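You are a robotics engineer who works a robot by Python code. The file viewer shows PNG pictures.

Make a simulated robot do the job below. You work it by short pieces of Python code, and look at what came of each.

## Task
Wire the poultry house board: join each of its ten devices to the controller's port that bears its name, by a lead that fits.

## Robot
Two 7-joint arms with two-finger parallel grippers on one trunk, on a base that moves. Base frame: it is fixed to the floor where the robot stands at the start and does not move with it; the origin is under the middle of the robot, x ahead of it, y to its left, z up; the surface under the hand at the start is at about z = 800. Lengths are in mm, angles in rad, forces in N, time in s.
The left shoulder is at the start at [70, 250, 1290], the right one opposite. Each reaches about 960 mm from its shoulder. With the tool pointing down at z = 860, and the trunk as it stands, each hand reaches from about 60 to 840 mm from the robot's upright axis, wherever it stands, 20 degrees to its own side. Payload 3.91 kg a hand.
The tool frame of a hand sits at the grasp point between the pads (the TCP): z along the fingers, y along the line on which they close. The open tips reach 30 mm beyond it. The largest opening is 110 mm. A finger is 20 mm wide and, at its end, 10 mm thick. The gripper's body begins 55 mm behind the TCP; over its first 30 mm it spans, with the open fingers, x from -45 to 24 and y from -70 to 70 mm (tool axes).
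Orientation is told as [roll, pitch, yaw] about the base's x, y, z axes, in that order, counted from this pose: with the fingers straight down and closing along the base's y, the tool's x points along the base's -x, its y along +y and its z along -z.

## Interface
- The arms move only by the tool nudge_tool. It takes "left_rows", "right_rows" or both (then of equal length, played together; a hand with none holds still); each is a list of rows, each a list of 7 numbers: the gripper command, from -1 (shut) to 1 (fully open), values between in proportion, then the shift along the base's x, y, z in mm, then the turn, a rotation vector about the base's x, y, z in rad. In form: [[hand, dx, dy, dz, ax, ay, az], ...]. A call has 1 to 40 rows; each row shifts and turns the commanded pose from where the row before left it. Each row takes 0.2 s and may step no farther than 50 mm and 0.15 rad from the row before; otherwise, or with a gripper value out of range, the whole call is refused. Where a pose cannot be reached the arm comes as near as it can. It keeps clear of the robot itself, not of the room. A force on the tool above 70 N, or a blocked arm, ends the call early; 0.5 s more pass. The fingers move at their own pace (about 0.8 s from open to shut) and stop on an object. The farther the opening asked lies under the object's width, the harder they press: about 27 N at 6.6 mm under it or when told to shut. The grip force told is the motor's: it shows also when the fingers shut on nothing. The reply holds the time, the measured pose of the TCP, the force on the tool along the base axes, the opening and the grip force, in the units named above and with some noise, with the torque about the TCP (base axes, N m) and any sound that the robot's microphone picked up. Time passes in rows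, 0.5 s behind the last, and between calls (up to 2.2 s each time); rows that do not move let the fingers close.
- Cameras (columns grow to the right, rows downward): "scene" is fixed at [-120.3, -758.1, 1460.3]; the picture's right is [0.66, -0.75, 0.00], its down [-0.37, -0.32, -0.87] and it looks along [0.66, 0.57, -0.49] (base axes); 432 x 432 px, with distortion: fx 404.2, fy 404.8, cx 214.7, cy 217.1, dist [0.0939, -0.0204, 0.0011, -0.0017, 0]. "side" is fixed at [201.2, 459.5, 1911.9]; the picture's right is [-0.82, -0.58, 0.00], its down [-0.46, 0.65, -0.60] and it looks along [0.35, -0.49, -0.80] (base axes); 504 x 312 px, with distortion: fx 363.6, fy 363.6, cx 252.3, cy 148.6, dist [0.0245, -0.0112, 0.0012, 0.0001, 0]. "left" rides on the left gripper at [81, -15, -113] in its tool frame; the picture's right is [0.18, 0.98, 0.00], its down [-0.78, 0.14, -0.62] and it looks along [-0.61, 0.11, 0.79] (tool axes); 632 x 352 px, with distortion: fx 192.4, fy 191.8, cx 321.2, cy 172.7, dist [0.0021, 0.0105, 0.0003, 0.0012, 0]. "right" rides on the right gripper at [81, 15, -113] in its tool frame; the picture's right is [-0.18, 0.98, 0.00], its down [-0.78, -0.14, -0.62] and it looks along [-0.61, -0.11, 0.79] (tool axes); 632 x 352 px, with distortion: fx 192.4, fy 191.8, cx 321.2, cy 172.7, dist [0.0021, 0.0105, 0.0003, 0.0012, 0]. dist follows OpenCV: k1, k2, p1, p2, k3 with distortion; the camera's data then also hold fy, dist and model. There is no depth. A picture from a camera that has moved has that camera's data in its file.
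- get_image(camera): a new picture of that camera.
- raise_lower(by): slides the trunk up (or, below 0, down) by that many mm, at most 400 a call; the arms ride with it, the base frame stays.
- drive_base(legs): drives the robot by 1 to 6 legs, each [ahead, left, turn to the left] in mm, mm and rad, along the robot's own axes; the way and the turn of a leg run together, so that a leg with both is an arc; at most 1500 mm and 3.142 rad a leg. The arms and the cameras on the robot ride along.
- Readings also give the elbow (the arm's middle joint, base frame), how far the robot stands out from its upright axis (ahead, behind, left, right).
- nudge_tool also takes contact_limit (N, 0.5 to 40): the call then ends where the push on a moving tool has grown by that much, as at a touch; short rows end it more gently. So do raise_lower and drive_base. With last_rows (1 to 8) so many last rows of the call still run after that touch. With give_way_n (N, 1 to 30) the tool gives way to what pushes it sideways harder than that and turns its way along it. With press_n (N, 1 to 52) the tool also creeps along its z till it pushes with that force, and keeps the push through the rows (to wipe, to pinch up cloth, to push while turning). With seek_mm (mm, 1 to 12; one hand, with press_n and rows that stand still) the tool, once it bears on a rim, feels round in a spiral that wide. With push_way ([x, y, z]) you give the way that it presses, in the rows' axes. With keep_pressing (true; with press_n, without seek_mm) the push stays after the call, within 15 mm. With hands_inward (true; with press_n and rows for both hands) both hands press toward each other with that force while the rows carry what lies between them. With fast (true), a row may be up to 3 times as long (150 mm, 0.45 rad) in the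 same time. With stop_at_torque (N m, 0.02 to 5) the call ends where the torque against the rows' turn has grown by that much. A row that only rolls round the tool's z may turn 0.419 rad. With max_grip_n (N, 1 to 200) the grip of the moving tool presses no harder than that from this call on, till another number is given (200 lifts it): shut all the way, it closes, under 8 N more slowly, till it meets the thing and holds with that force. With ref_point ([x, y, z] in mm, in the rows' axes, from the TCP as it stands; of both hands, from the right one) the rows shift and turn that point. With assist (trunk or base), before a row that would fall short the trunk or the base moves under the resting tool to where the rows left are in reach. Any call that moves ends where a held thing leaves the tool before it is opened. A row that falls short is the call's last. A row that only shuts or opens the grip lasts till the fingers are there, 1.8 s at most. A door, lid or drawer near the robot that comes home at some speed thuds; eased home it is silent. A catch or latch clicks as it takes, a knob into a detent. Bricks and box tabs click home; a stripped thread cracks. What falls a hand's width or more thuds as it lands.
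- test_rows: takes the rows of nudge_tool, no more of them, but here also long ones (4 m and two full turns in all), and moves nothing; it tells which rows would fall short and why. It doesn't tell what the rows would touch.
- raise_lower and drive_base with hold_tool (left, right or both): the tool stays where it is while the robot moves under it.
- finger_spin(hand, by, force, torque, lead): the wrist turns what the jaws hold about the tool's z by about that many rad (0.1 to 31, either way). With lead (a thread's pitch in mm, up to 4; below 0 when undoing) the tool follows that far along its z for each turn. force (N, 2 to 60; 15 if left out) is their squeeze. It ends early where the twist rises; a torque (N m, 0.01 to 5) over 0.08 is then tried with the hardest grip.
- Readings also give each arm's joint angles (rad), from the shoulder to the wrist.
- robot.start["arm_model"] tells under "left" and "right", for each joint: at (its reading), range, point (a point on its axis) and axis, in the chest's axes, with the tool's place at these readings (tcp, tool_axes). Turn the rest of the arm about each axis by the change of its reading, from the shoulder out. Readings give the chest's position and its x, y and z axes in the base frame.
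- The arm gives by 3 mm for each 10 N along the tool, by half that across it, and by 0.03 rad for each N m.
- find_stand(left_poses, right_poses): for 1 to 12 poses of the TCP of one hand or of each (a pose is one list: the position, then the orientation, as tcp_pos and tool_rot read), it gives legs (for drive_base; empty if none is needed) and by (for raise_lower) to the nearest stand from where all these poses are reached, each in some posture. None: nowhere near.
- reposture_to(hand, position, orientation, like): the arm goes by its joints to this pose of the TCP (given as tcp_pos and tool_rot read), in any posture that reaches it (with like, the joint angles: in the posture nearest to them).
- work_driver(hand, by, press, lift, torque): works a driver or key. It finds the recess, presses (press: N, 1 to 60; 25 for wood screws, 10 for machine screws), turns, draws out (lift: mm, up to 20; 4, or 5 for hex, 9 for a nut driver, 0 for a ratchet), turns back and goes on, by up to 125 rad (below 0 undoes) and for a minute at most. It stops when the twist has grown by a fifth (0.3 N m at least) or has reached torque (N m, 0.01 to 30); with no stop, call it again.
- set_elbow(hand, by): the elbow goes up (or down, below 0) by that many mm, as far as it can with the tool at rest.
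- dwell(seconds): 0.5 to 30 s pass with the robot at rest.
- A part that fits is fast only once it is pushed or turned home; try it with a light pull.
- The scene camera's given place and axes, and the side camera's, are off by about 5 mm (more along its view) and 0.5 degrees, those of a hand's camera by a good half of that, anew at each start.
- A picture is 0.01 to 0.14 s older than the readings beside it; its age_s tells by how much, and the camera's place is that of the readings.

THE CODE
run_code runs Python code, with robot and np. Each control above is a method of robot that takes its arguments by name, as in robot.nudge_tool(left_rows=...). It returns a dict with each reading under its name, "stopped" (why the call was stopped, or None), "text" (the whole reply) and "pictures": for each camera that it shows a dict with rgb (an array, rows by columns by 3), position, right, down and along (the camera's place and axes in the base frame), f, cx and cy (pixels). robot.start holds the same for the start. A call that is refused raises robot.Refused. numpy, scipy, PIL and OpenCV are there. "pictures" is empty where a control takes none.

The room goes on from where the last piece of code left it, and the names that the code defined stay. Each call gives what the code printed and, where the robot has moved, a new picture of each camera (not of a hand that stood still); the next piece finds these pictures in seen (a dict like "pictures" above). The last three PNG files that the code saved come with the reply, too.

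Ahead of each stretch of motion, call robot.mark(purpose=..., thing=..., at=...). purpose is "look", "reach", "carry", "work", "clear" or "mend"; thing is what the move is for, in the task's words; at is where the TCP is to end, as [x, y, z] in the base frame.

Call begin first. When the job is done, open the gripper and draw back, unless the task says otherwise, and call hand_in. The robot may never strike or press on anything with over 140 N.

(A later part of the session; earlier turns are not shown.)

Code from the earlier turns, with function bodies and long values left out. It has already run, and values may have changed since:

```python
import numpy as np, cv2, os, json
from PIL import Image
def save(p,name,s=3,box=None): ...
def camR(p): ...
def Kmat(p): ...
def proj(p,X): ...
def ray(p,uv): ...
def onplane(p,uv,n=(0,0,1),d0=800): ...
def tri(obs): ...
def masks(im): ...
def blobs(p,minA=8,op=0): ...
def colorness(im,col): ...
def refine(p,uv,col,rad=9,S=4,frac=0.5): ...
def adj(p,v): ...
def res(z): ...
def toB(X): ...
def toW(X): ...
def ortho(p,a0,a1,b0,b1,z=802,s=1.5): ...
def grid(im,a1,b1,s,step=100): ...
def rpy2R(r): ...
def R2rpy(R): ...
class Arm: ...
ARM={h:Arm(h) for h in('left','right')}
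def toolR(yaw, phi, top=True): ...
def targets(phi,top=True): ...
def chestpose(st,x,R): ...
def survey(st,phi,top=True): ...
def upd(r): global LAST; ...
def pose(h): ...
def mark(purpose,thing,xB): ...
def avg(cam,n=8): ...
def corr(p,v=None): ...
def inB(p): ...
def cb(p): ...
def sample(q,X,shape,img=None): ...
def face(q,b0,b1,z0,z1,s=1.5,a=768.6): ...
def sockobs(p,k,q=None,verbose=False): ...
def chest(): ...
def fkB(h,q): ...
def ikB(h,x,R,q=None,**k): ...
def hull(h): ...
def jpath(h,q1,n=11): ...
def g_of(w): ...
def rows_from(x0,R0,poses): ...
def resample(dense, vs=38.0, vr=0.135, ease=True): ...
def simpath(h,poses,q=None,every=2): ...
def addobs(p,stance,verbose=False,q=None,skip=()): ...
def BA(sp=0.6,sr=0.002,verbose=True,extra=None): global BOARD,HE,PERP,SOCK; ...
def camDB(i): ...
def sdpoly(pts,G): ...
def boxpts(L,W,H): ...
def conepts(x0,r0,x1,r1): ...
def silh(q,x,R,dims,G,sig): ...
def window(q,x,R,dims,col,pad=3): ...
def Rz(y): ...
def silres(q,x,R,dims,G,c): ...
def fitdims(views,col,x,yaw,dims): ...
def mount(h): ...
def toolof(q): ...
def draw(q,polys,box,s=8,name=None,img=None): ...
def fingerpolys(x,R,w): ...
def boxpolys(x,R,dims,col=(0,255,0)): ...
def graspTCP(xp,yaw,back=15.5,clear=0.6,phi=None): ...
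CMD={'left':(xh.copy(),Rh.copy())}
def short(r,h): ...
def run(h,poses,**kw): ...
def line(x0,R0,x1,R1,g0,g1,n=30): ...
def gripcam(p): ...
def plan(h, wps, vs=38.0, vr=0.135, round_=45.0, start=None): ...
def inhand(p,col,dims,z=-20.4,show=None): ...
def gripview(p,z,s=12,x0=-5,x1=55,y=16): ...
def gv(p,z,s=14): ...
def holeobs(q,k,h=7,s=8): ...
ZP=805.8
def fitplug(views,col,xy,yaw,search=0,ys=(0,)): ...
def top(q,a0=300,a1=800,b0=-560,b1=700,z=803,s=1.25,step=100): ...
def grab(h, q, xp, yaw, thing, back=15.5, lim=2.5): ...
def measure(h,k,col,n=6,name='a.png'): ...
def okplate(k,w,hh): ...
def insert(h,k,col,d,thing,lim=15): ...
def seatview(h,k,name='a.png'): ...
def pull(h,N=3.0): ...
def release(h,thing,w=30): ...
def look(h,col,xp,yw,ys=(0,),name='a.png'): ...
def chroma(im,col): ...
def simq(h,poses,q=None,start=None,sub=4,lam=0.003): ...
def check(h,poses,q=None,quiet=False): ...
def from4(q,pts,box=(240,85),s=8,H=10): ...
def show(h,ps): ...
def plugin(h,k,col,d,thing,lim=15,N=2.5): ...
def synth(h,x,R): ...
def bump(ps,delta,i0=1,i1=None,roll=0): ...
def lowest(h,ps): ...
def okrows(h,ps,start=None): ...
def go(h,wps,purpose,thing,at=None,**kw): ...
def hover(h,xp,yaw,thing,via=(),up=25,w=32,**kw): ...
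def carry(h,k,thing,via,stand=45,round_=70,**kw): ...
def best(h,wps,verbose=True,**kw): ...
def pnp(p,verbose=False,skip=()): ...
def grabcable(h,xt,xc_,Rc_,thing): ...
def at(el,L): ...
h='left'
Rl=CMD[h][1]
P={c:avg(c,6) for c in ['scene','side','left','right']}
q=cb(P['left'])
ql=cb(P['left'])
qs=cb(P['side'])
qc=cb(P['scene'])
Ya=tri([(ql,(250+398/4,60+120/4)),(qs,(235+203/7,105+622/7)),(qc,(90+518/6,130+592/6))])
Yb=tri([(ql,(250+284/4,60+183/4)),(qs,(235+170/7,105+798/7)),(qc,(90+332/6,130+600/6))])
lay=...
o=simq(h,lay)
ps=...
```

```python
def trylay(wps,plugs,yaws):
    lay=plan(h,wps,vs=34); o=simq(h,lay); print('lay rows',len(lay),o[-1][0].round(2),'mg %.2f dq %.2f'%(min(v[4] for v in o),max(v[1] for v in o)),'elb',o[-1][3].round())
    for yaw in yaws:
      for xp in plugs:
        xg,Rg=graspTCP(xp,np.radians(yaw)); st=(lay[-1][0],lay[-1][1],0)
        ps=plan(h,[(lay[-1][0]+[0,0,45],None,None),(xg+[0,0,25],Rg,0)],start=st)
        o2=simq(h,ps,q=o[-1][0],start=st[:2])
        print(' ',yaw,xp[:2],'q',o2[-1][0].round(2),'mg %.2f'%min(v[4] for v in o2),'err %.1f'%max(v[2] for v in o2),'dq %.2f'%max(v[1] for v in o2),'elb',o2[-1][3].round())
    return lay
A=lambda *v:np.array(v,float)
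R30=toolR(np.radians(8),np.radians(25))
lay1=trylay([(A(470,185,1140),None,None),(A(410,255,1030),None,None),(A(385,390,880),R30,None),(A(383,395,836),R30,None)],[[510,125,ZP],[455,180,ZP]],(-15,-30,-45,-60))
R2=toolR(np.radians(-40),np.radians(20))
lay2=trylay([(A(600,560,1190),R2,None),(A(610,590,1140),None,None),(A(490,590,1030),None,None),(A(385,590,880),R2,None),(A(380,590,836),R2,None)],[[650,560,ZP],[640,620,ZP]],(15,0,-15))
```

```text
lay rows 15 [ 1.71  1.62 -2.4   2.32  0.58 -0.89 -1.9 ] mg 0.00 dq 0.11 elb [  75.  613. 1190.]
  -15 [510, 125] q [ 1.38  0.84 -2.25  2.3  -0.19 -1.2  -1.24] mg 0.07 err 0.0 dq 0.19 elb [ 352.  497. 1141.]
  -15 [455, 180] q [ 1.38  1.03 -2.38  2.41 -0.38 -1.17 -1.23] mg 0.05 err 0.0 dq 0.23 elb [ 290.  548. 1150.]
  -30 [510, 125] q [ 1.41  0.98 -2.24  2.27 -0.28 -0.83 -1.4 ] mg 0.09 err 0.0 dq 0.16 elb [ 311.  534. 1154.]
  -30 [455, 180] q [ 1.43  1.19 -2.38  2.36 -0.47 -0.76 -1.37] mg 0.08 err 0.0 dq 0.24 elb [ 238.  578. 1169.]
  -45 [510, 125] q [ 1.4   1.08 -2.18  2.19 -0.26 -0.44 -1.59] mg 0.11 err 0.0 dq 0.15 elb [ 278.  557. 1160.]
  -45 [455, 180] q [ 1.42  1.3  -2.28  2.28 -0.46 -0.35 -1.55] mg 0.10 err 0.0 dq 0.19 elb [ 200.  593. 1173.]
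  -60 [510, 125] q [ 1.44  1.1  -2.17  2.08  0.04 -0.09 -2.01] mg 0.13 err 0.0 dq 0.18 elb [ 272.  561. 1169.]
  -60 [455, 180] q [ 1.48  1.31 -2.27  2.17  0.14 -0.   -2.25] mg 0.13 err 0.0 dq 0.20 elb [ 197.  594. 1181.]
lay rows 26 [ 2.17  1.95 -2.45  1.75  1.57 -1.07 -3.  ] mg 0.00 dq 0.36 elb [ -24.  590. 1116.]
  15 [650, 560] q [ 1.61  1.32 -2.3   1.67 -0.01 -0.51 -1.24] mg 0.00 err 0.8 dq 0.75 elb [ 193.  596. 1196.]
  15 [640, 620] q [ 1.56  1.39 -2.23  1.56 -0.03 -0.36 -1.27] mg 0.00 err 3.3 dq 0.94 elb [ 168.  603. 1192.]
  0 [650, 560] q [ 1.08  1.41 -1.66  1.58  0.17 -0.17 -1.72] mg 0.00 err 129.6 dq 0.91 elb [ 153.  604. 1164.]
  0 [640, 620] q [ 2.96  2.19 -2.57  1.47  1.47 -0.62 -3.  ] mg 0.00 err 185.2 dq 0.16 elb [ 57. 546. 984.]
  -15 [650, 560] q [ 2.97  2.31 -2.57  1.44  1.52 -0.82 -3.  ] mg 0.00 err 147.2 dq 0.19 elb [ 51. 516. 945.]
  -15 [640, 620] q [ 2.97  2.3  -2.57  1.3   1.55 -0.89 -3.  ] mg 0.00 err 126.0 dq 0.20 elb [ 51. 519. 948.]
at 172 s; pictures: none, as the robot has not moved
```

```python
R12=toolR(np.radians(8),np.radians(10))
wp=[(A(455,212,1140),None,None),(A(405,275,1040),None,None),(A(388,400,885),R12,None),(A(387,408,838),R12,None)]
lay=plan(h,wp,vs=30)
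if check(h,lay):
    mark('carry','yellow lead',lay[-1][0]); r=run(h,lay)
P={c:avg(c,6) for c in ['scene','side','left']}
save(P['scene'],'c.png',6,(70,150,260,330))
save(P['left'],'b.png',2)
```

```text
rows 16 min margin 0.07 max err 0.0 max dq 0.07 elbow z min 1194 end q [ 1.74  1.56 -2.32  2.21  1.04 -1.01 -2.18] elbow [  99.  613. 1195.] | every row is in reach
t 178.4 stop None | tcp [385.6 408.  836.5] F [ 0.2 -1.   0. ] w 3.0 gf 27.0 q [ 1.63  1.57 -2.18  2.22  1.05 -1.03 -2.2 ] elb [  92.  610. 1188.]
at 179 s; pictures: scene, left, side, c.png, b.png
```

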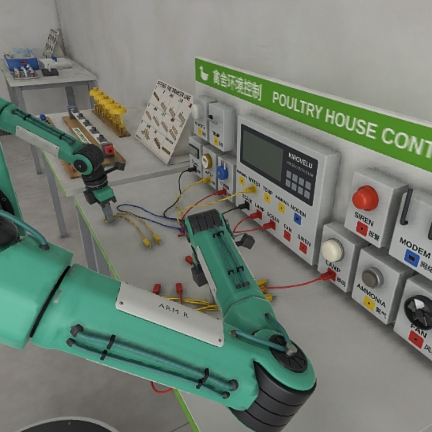

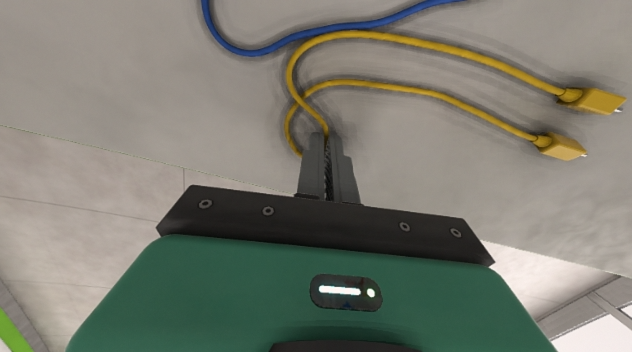

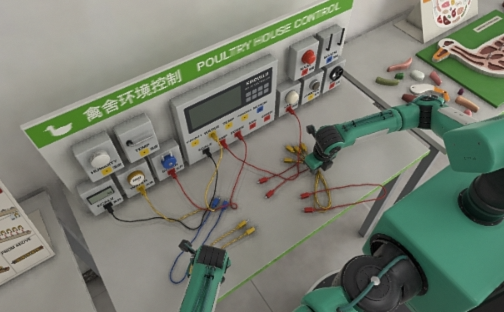

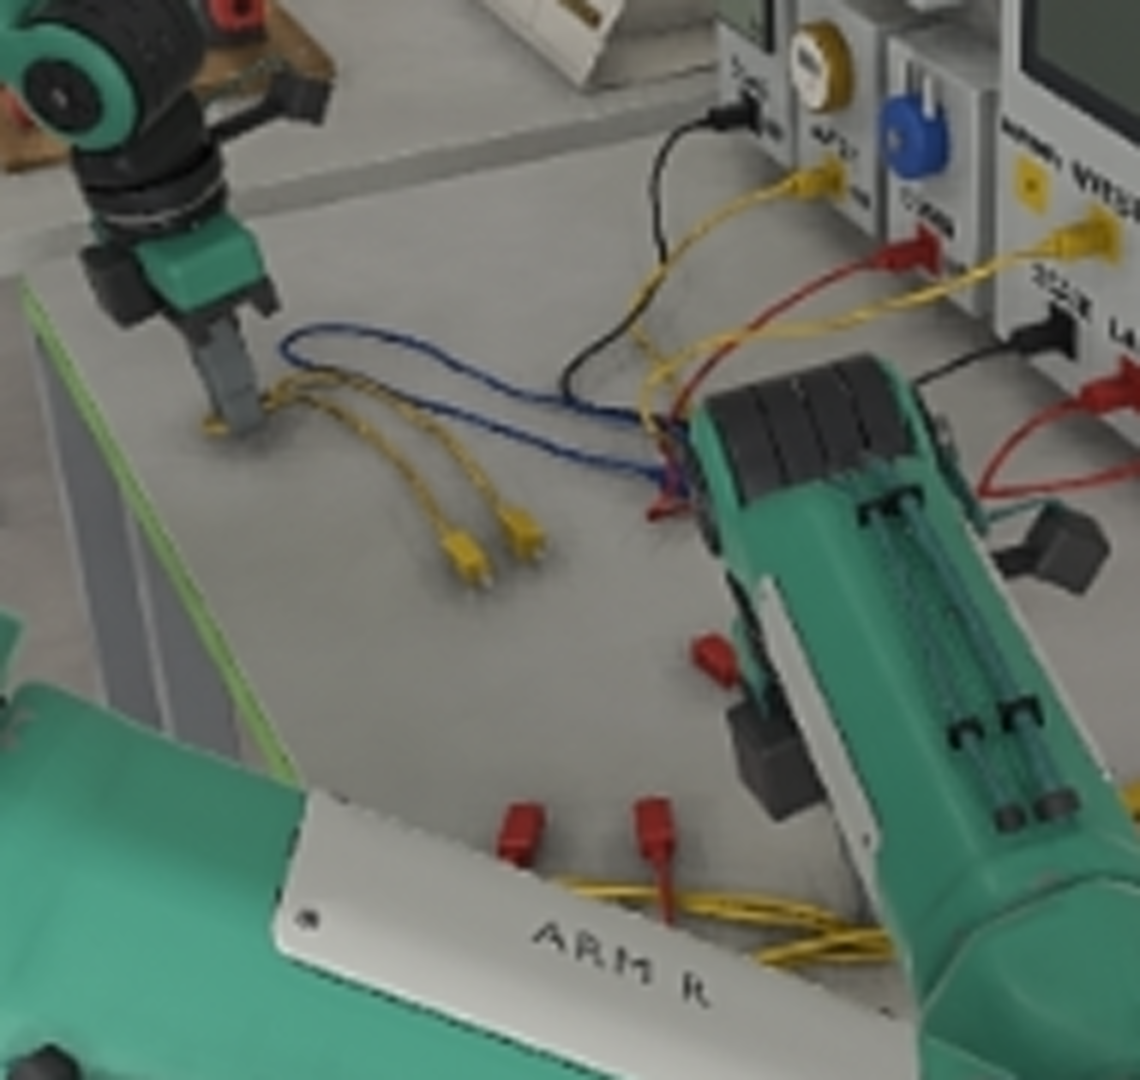

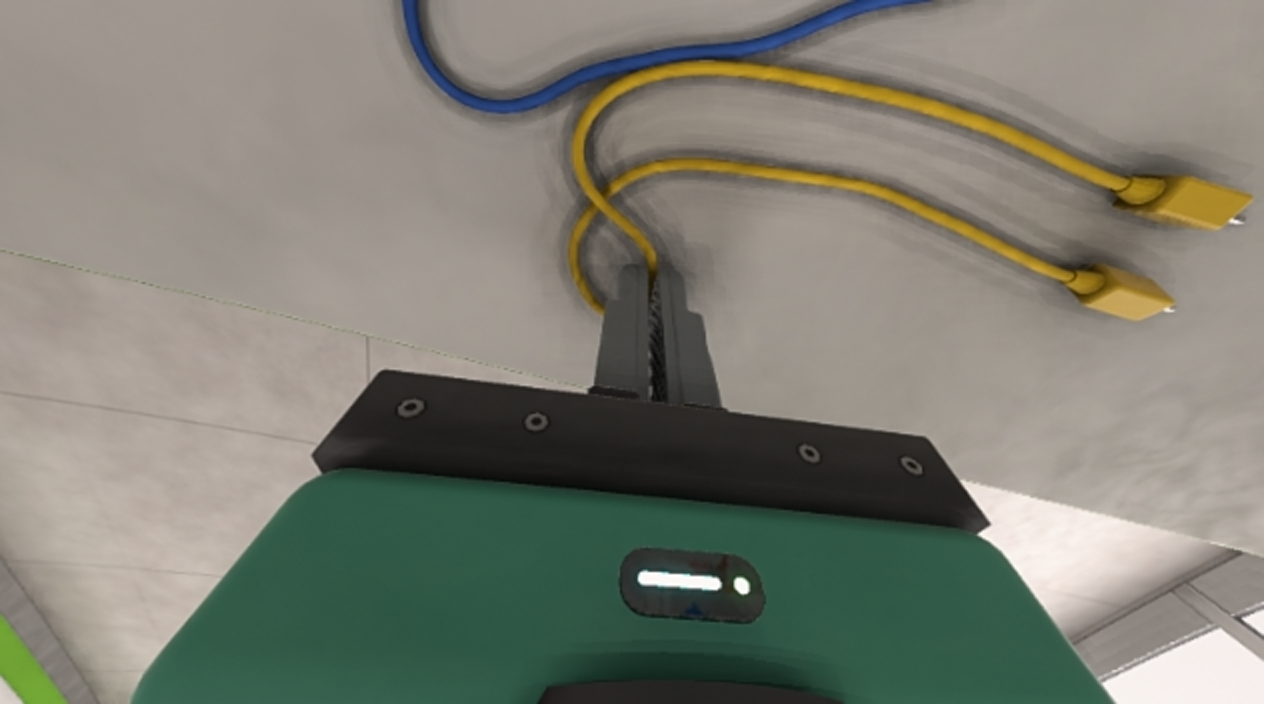

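```python
q=pnp(P['left'],True); qs=cb(P['side'])
pa=onplane(q,np.array([[1235/2,210/2],[1165/2,195/2],[1160/2,305/2],[1098/2,283/2]]),ZP) if False else None
print(ARM['left'].lim)
Image.fromarray(top(q,320,520,150,520,s=3.5,step=25,z=806)).save('a.png')
```

```text
pnp [] [] [ 0.528 -0.676  0.434 -0.    -0.    -0.   ]  cam-reading [ 0.5 -0.6 -0.6]
(p, uv, n=(0, 0, 1), d0=800)
[[-1.152  2.967]
 [-0.401  2.566]
 [-2.566  2.566]
 [ 0.035  2.513]
 [-2.862  2.862]
 [-2.007  2.007]
 [-3.002  3.002]]
at 179 s; pictures: a.png
```

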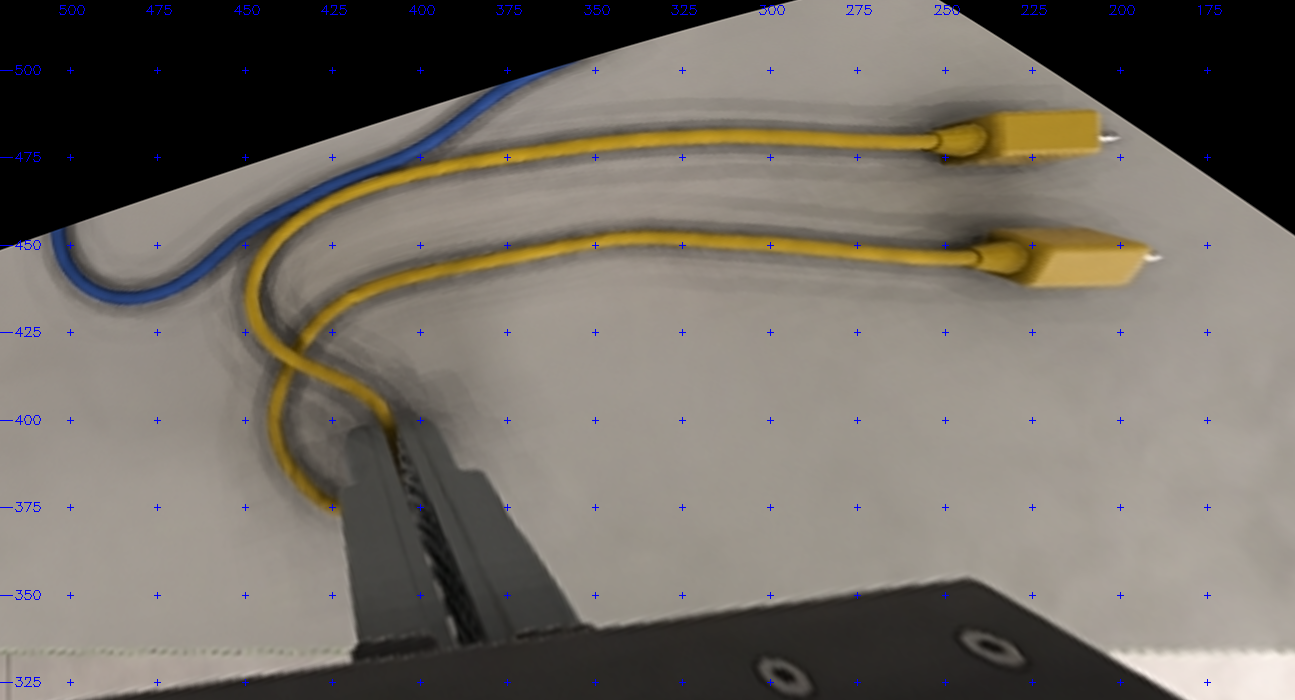

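```python
xp,yw,c=fitplug([q],'yel',[481,210],np.radians(-89)); print(xp.round(1),np.degrees(yw),c)
xg,Rg=graspTCP(xp,yw); print(xg)
for q0 in ([1.4,1.3,-2.1,2.0,0,.6,-2.2],[1.4,1.3,-2.1,2.0,1,.6,-2.9],[1.0,1.0,-1.5,2.0,-.5,.6,-1.5],[1.4,1.3,-2.1,2.0,2.8,-.6,1.0]):
    o=ikB(h,xg+[0,0,25],Rg,q0); print(o[0].round(2),np.round(o[1],1),np.round(o[2],2),fkB(h,o[0])[2][3].round())
x0=CMD[h][0]
wps=[(x0+[0,0,12],R12,g_of(20)),(x0+[5,-5,50],None,None),(xg+[0,0,25],Rg,g_of(27))]
ps=best(h,wps); show(h,ps); check(h,ps)
```

```text
[481.5 214.2 805.8] -86.24020730701855 0.27155071687975635
[479.295 248.488 825.999]
[ 0.97  1.27 -1.5   1.84 -0.77  0.76 -1.57] 0.0 0.67 [ 191.  589. 1122.]
[ 1.02  1.27 -1.56  1.84 -0.75  0.75 -1.59] 0.0 0.67 [ 194.  589. 1127.]
[ 0.83  1.27 -1.33  1.84 -0.84  0.79 -1.53] 0.0 0.67 [ 183.  588. 1108.]
[ 0.7   1.25 -1.17  1.84  2.24 -0.83  1.65] 0.0 0.62 [ 175.  586. 1094.]
pitch 27 cost 4.10
[387. 408. 853.] [ 1.65  1.6  -2.16  2.24  1.08 -1.06 -2.24] 0.04 0.0 [  85.  613. 1187.]
[389. 406. 864.] [ 1.66  1.63 -2.15  2.27  1.07 -1.05 -2.33] 0.09 0.0 [  72.  613. 1187.]
[390. 404. 874.] [ 1.66  1.7  -2.14  2.31  0.97 -0.96 -2.39] 0.09 0.0 [  45.  612. 1184.]
[393. 400. 881.] [ 1.66  1.75 -2.16  2.34  0.89 -0.85 -2.46] 0.12 0.0 [  23.  610. 1182.]
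[397. 394. 885.] [ 1.65  1.79 -2.18  2.34  0.82 -0.71 -2.51] 0.14 0.0 [   8.  607. 1181.]
[402. 385. 884.] [ 1.65  1.81 -2.22  2.33  0.74 -0.55 -2.55] 0.15 0.0 [   2.  606. 1180.]
[407. 376. 881.] [ 1.65  1.8  -2.27  2.31  0.68 -0.4  -2.58] 0.15 0.0 [   2.  606. 1179.]
[413. 366. 879.] [ 1.65  1.79 -2.31  2.27  0.63 -0.25 -2.6 ] 0.15 0.0 [   8.  607. 1179.]
[418. 356. 877.] [ 1.64  1.76 -2.34  2.24  0.61 -0.12 -2.64] 0.14 0.0 [  20.  609. 1180.]
[424. 347. 874.] [ 1.58  1.71 -2.31  2.19  0.61  0.01 -2.67] 0.13 0.0 [  38.  611. 1184.]
[429. 337. 872.] [ 1.44  1.65 -2.2   2.15  0.55  0.13 -2.63] 0.14 0.0 [  60.  613. 1189.]
[435. 327. 870.] [ 1.36  1.61 -2.13  2.11  0.4   0.21 -2.5 ] 0.15 0.0 [  77.  613. 1187.]
[440. 318. 868.] [ 1.34  1.57 -2.11  2.07  0.25  0.28 -2.38] 0.14 0.0 [  94.  613. 1184.]
[446. 308. 865.] [ 1.36  1.53 -2.11  2.03  0.12  0.34 -2.27] 0.13 0.0 [ 110.  611. 1180.]
[451. 298. 863.] [ 1.39  1.48 -2.13  2.    0.    0.4  -2.17] 0.12 0.0 [ 128.  609. 1178.]
[457. 289. 861.] [ 1.43  1.44 -2.15  1.96 -0.1   0.45 -2.08] 0.11 0.0 [ 146.  606. 1177.]
[462. 279. 858.] [ 1.47  1.39 -2.18  1.93 -0.2   0.5  -2.  ] 0.09 0.0 [ 166.  602. 1178.]
[468. 269. 856.] [ 1.52  1.33 -2.21  1.91 -0.28  0.54 -1.94] 0.08 0.0 [ 187.  597. 1180.]
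[473. 260. 854.] [ 1.56  1.27 -2.24  1.88 -0.35  0.58 -1.89] 0.07 0.0 [ 209.  590. 1184.]
[477. 252. 852.] [ 1.6   1.22 -2.28  1.86 -0.42  0.61 -1.83] 0.07 0.0 [ 229.  583. 1190.]
[479. 248. 851.] [ 1.58  1.21 -2.26  1.84 -0.4   0.64 -1.86] 0.03 0.0 [ 235.  580. 1187.]
rows 21 min margin 0.17 max err 0.0 max dq 0.15 elbow z min 1177 end q [ 1.58  1.21 -2.26  1.84 -0.4   0.64 -1.86] elbow [ 235.  580. 1187.] | every row is in reach
at 180 s; pictures: scene, side
```

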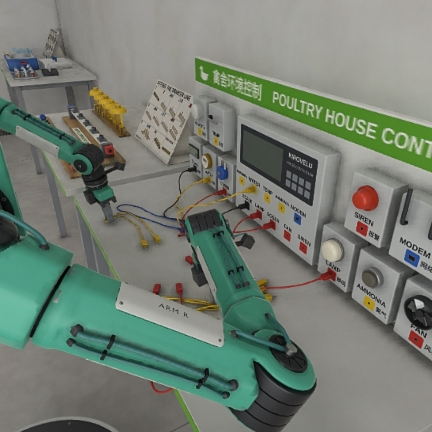

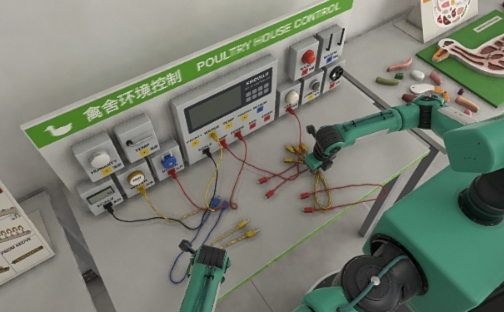

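```python
xp=A(481.5,211,ZP); yw=np.radians(-88); xg,Rg=graspTCP(xp,yw)
wps=[(x0+[0,0,14],R12,g_of(22)),(x0+[5,-5,52],None,None),(xg+[0,0,25],Rg,g_of(27))]
ps=best(h,wps); ps=[(x0,R12,g_of(20))]+[(x,R,max(g,g_of(20))) for x,R,g in ps]
if check(h,ps):
    mark('reach','yellow lead',xg); r=run(h,ps)
    q,xp,yw=look(h,'yel',xp,yw,ys=(-6,0,6))
```

```text
pitch 28.5 cost 4.01
rows 23 min margin 0.15 max err 0.0 max dq 0.15 elbow z min 1178 end q [ 1.69  1.15 -2.4   1.83 -0.28  0.64 -1.97] elbow [ 253.  572. 1204.] | every row is in reach
t 185.6 stop None | tcp [478.  244.6 850.9] F [0.1 0.  0.4] w 26.1 gf 0.0 q [ 1.55  1.21 -2.21  1.85 -0.46  0.66 -1.83] elb [ 231.  577. 1182.]
pnp [] [] [-0.216 -0.348 -0.632 -0.     0.     0.   ]  cam-reading [ 0.6 -0.8 -1.7]
plug [487.4 221.9 805.8] yaw -54.8 fit 0.443 tool [478.6 243.8 849.2]
at 186 s; pictures: scene, left, side, a.png
```

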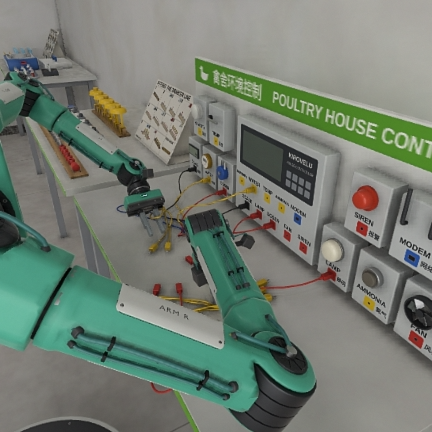

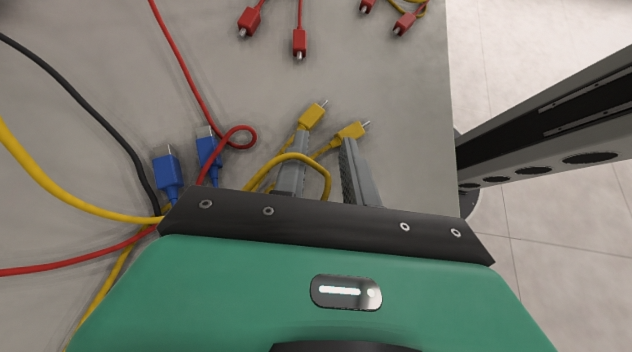

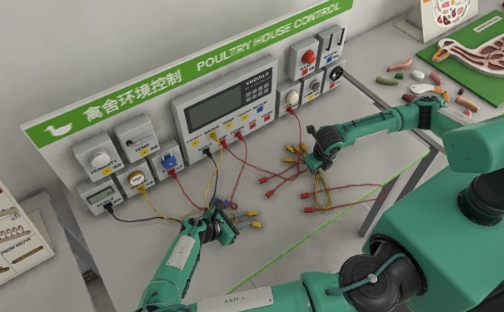

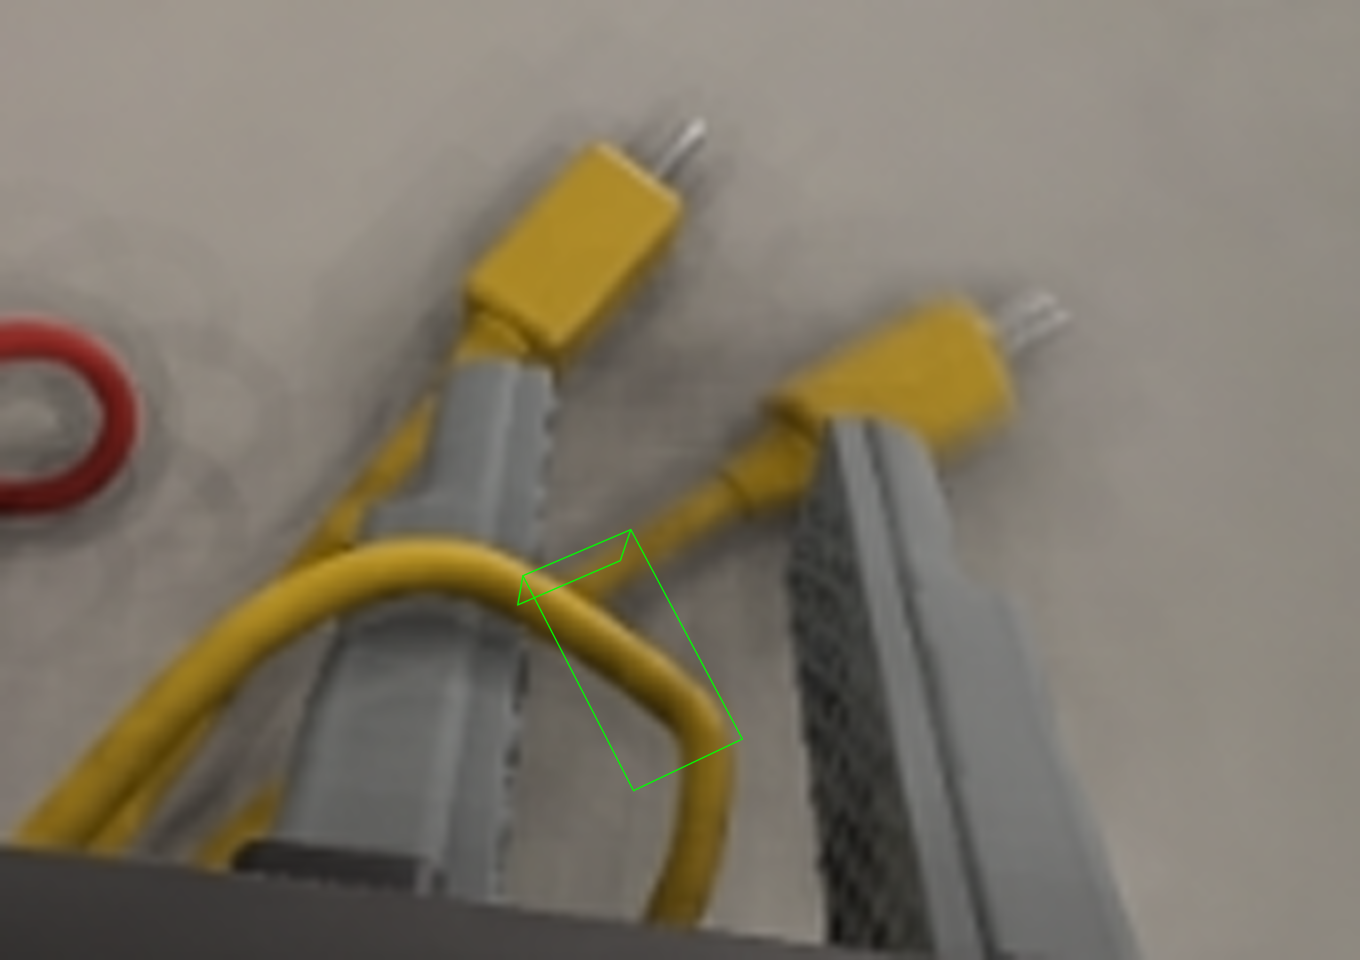

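```python
P={c:avg(c,6) for c in ['scene','side','left','right']}
save(P['scene'],'c.png',10,(100,170,210,270))
save(P['left'],'b.png',2)
save(P['side'],'a.png',10,(160,170,290,270))
```

```text
at 186 s; pictures: c.png, b.png, a.png
```

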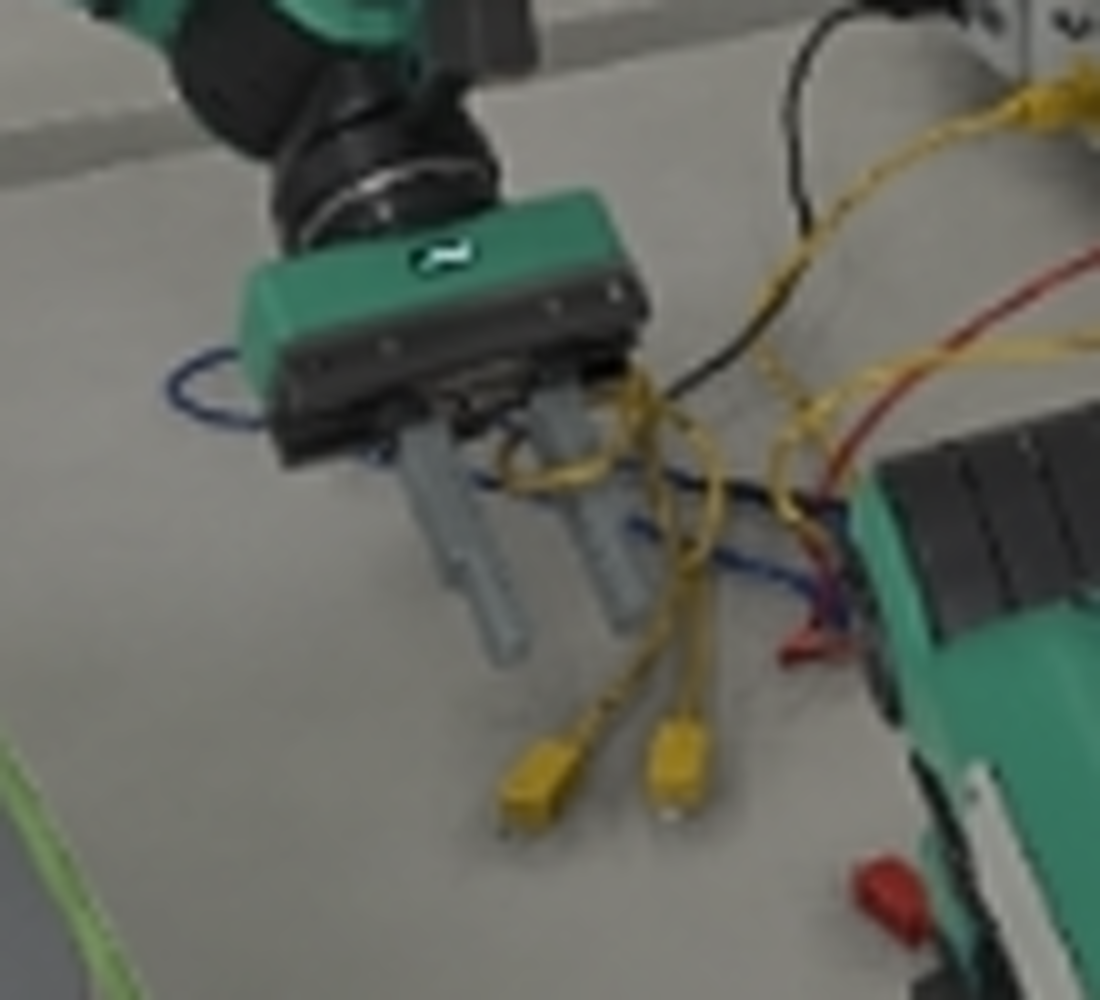

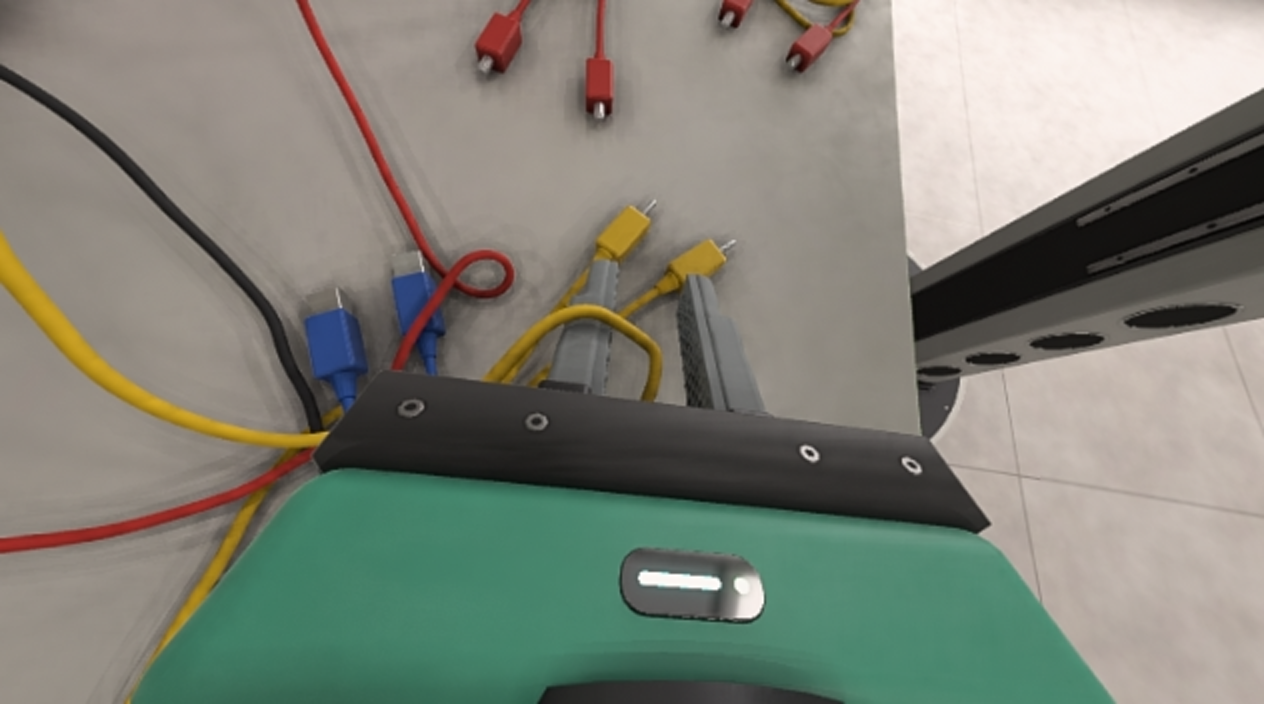

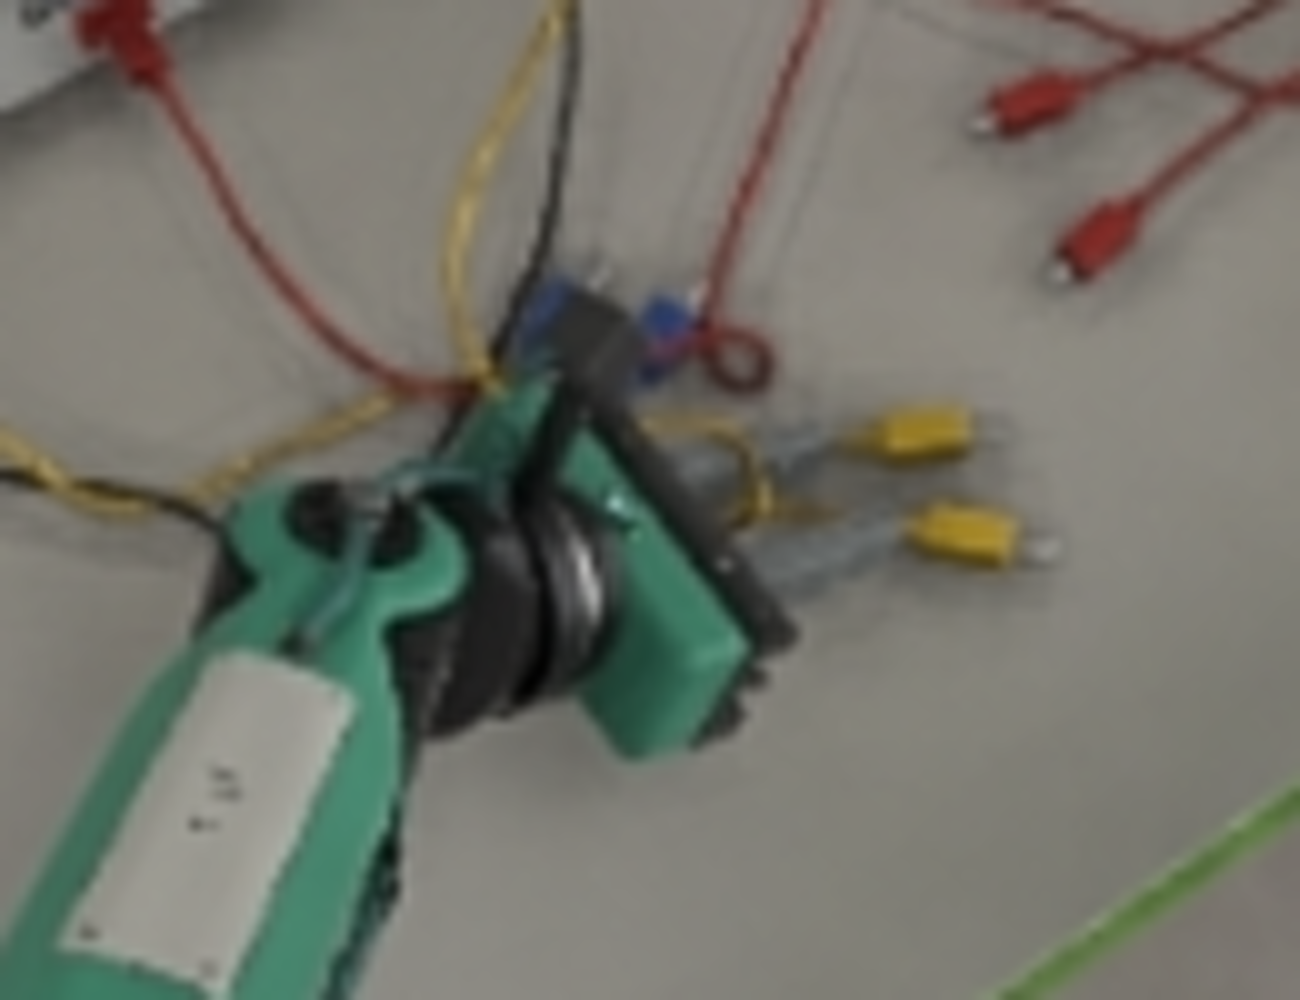

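```python
x0,R0=CMD[h]
for end,yaw,phi in (((405,470,880),-88,55),((405,470,880),-80,42),((405,470,885),-95,40),((405,470,885),-100,45)):
    ps=plan(h,[(A(*end),toolR(np.radians(yaw),np.radians(phi)),g_of(36))],vs=30)
    print(yaw,phi,end=' '); check(h,ps)
```

```text
-88 55 rows 10 min margin 0.35 max err 0.0 max dq 0.07 elbow z min 1182 end q [ 1.64  1.6  -2.19  1.61 -0.54  1.22 -2.01] elbow [  84.  613. 1185.] | every row is in reach
-80 42 rows 10 min margin 0.29 max err 0.0 max dq 0.06 elbow z min 1178 end q [ 1.76  1.7  -2.2   1.77 -0.87  1.07 -1.67] elbow [  47.  612. 1178.] | every row is in reach
-95 40 rows 10 min margin 0.29 max err 0.0 max dq 0.07 elbow z min 1183 end q [ 1.8   1.62 -2.22  1.72 -0.9   1.23 -1.82] elbow [  78.  613. 1183.] | every row is in reach
-100 45 rows 10 min margin 0.32 max err 0.0 max dq 0.08 elbow z min 1183 end q [ 1.75  1.57 -2.22  1.65 -0.79  1.3  -1.96] elbow [  97.  613. 1187.] | every row is in reach
at 186 s; pictures: scene, side
```

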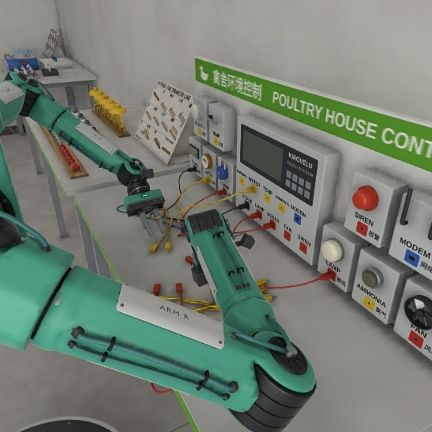

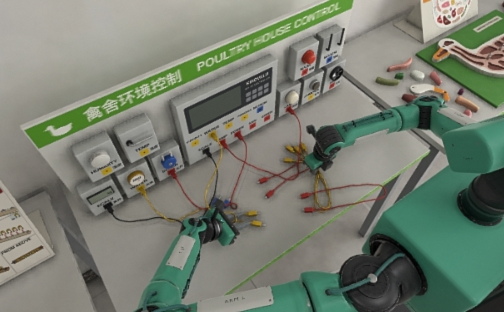

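```python
ps=plan(h,[(A(400,480,878),toolR(np.radians(-85),np.radians(42)),g_of(30))],vs=28)
if check(h,ps):
    mark('mend','yellow lead',ps[-1][0]); r=run(h,ps)
P={c:avg(c,6) for c in ['scene','side','left']}
save(P['scene'],'c.png',8,(70,160,210,270))
save(P['left'],'b.png',2)
```

```text
rows 11 min margin 0.30 max err 0.0 max dq 0.05 elbow z min 1179 end q [ 1.76  1.68 -2.21  1.72 -0.86  1.14 -1.76] elbow [  54.  613. 1179.] | every row is in reach
t 189.6 stop None | tcp [396.9 479.3 879.4] F [-0.4  0.8  0.2] w 28.9 gf 0.0 q [ 1.57  1.67 -2.04  1.73 -0.83  1.12 -1.79] elb [  53.  612. 1190.]
at 190 s; pictures: scene, left, side, c.png, b.png
```

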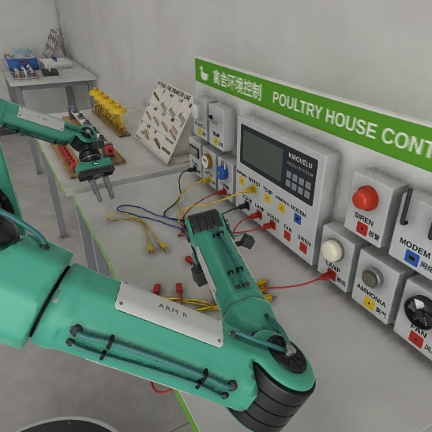

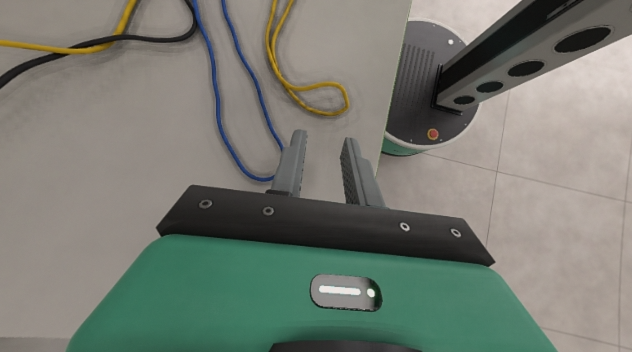

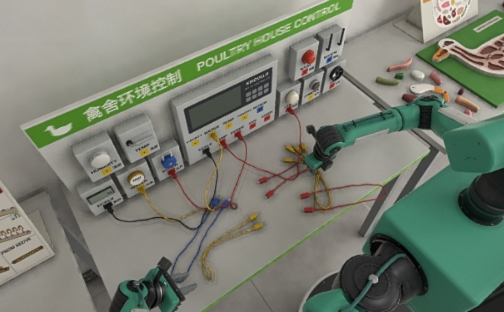

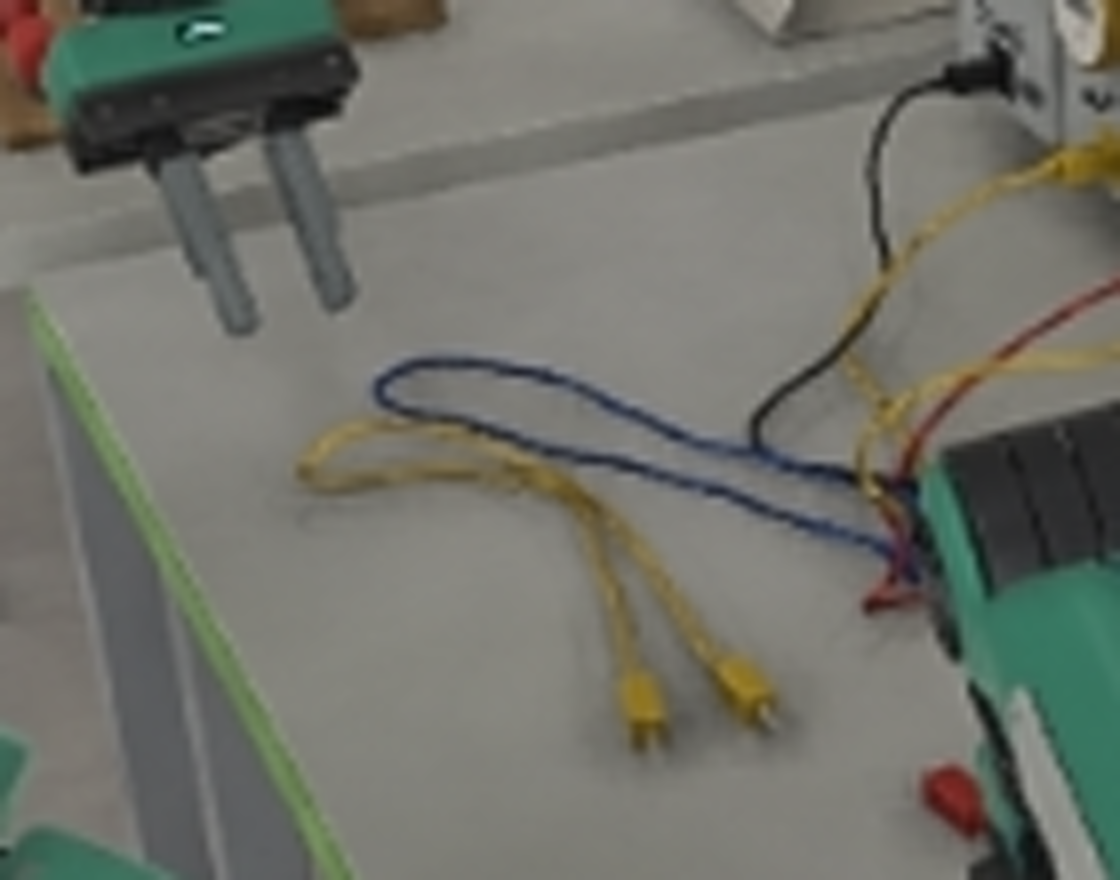

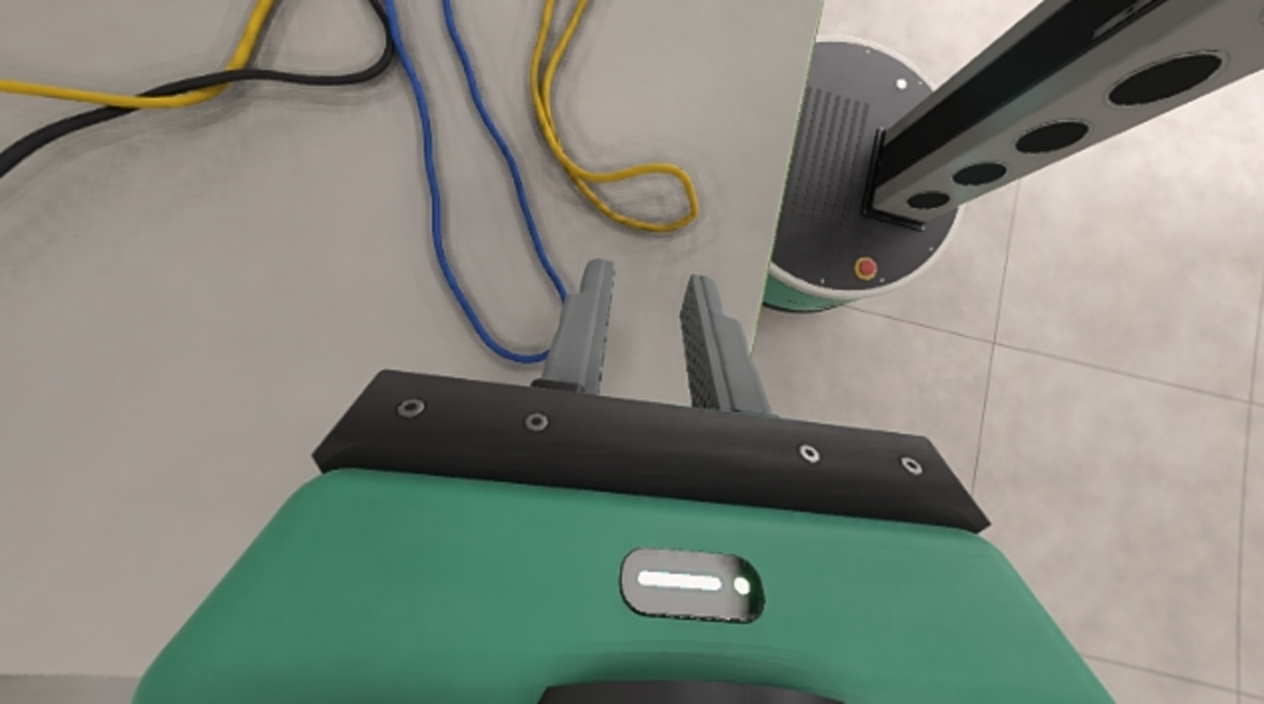

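```python
qs=cb(P['side']); qc=cb(P['scene'])
a1=top(qs,380,580,100,330,s=3.2,step=25,z=806); a2=top(qc,380,580,100,330,s=3.2,step=25,z=806)
Image.fromarray(np.hstack([a1,a2])).save('a.png')
for xy,y in (((492,178),-88),((457,180),-105)):
    print(fitplug([qs,qc],'yel',xy,np.radians(y),ys=(-8,0,8)))
```

```text
(array([480.729, 173.455, 805.8  ]), np.float64(-1.523411399176622), np.float64(0.1451939670162396))
(array([456.889, 149.622, 805.8  ]), np.float64(-1.6815070597092183), np.float64(0.42170600451614465))
at 190 s; pictures: a.png
```

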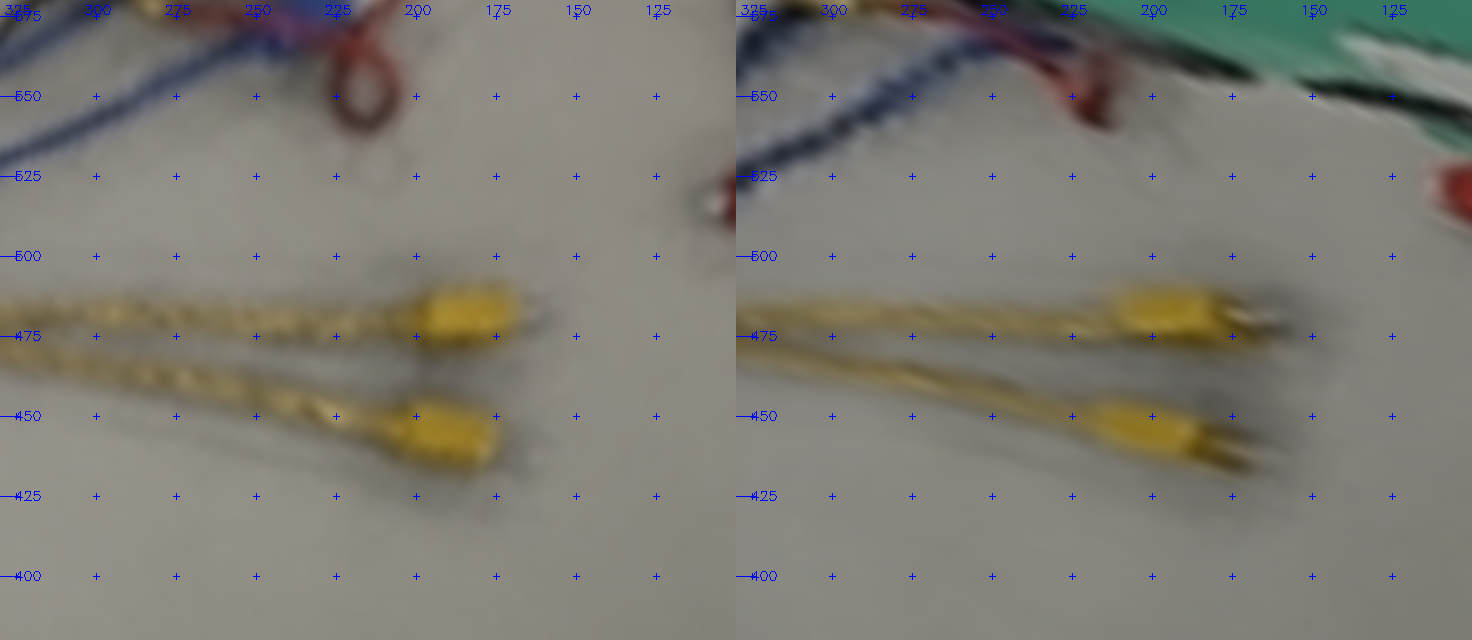

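```python
xp=A(481,173.5,ZP); yw=np.radians(-87.5); xg,Rg=graspTCP(xp,yw)
r=hover(h,xp,yw,'yellow lead',via=[(A(465,290,885),None,None)],w=28,round_=70)
q,xp,yw=look(h,'yel',xp,yw,ys=(-6,0,6))
```

```text
rows 9 min margin 0.50 max err 0.0 max dq 0.08 elbow z min 1161 end q [ 1.4   1.18 -2.03  1.88 -0.58  0.6  -1.69] elbow [ 244.  576. 1161.] | every row is in reach
t 191.8 stop None | tcp [477.4 206.8 849.3] F [-0.4 -0.4 -0.2] w 28.1 gf 0.0 q [ 1.43  1.18 -2.07  1.89 -0.56  0.58 -1.7 ] elb [ 244.  572. 1167.]
pnp [] [] [-0.49  -1.163  0.356 -0.001  0.     0.   ]  cam-reading [ 0.4  0.  -1.1]
plug [480.5 171.3 805.8] yaw -88.1 fit 0.200 tool [477.7 206.8 848.2]
at 192 s; pictures: scene, left, side, a.png
```

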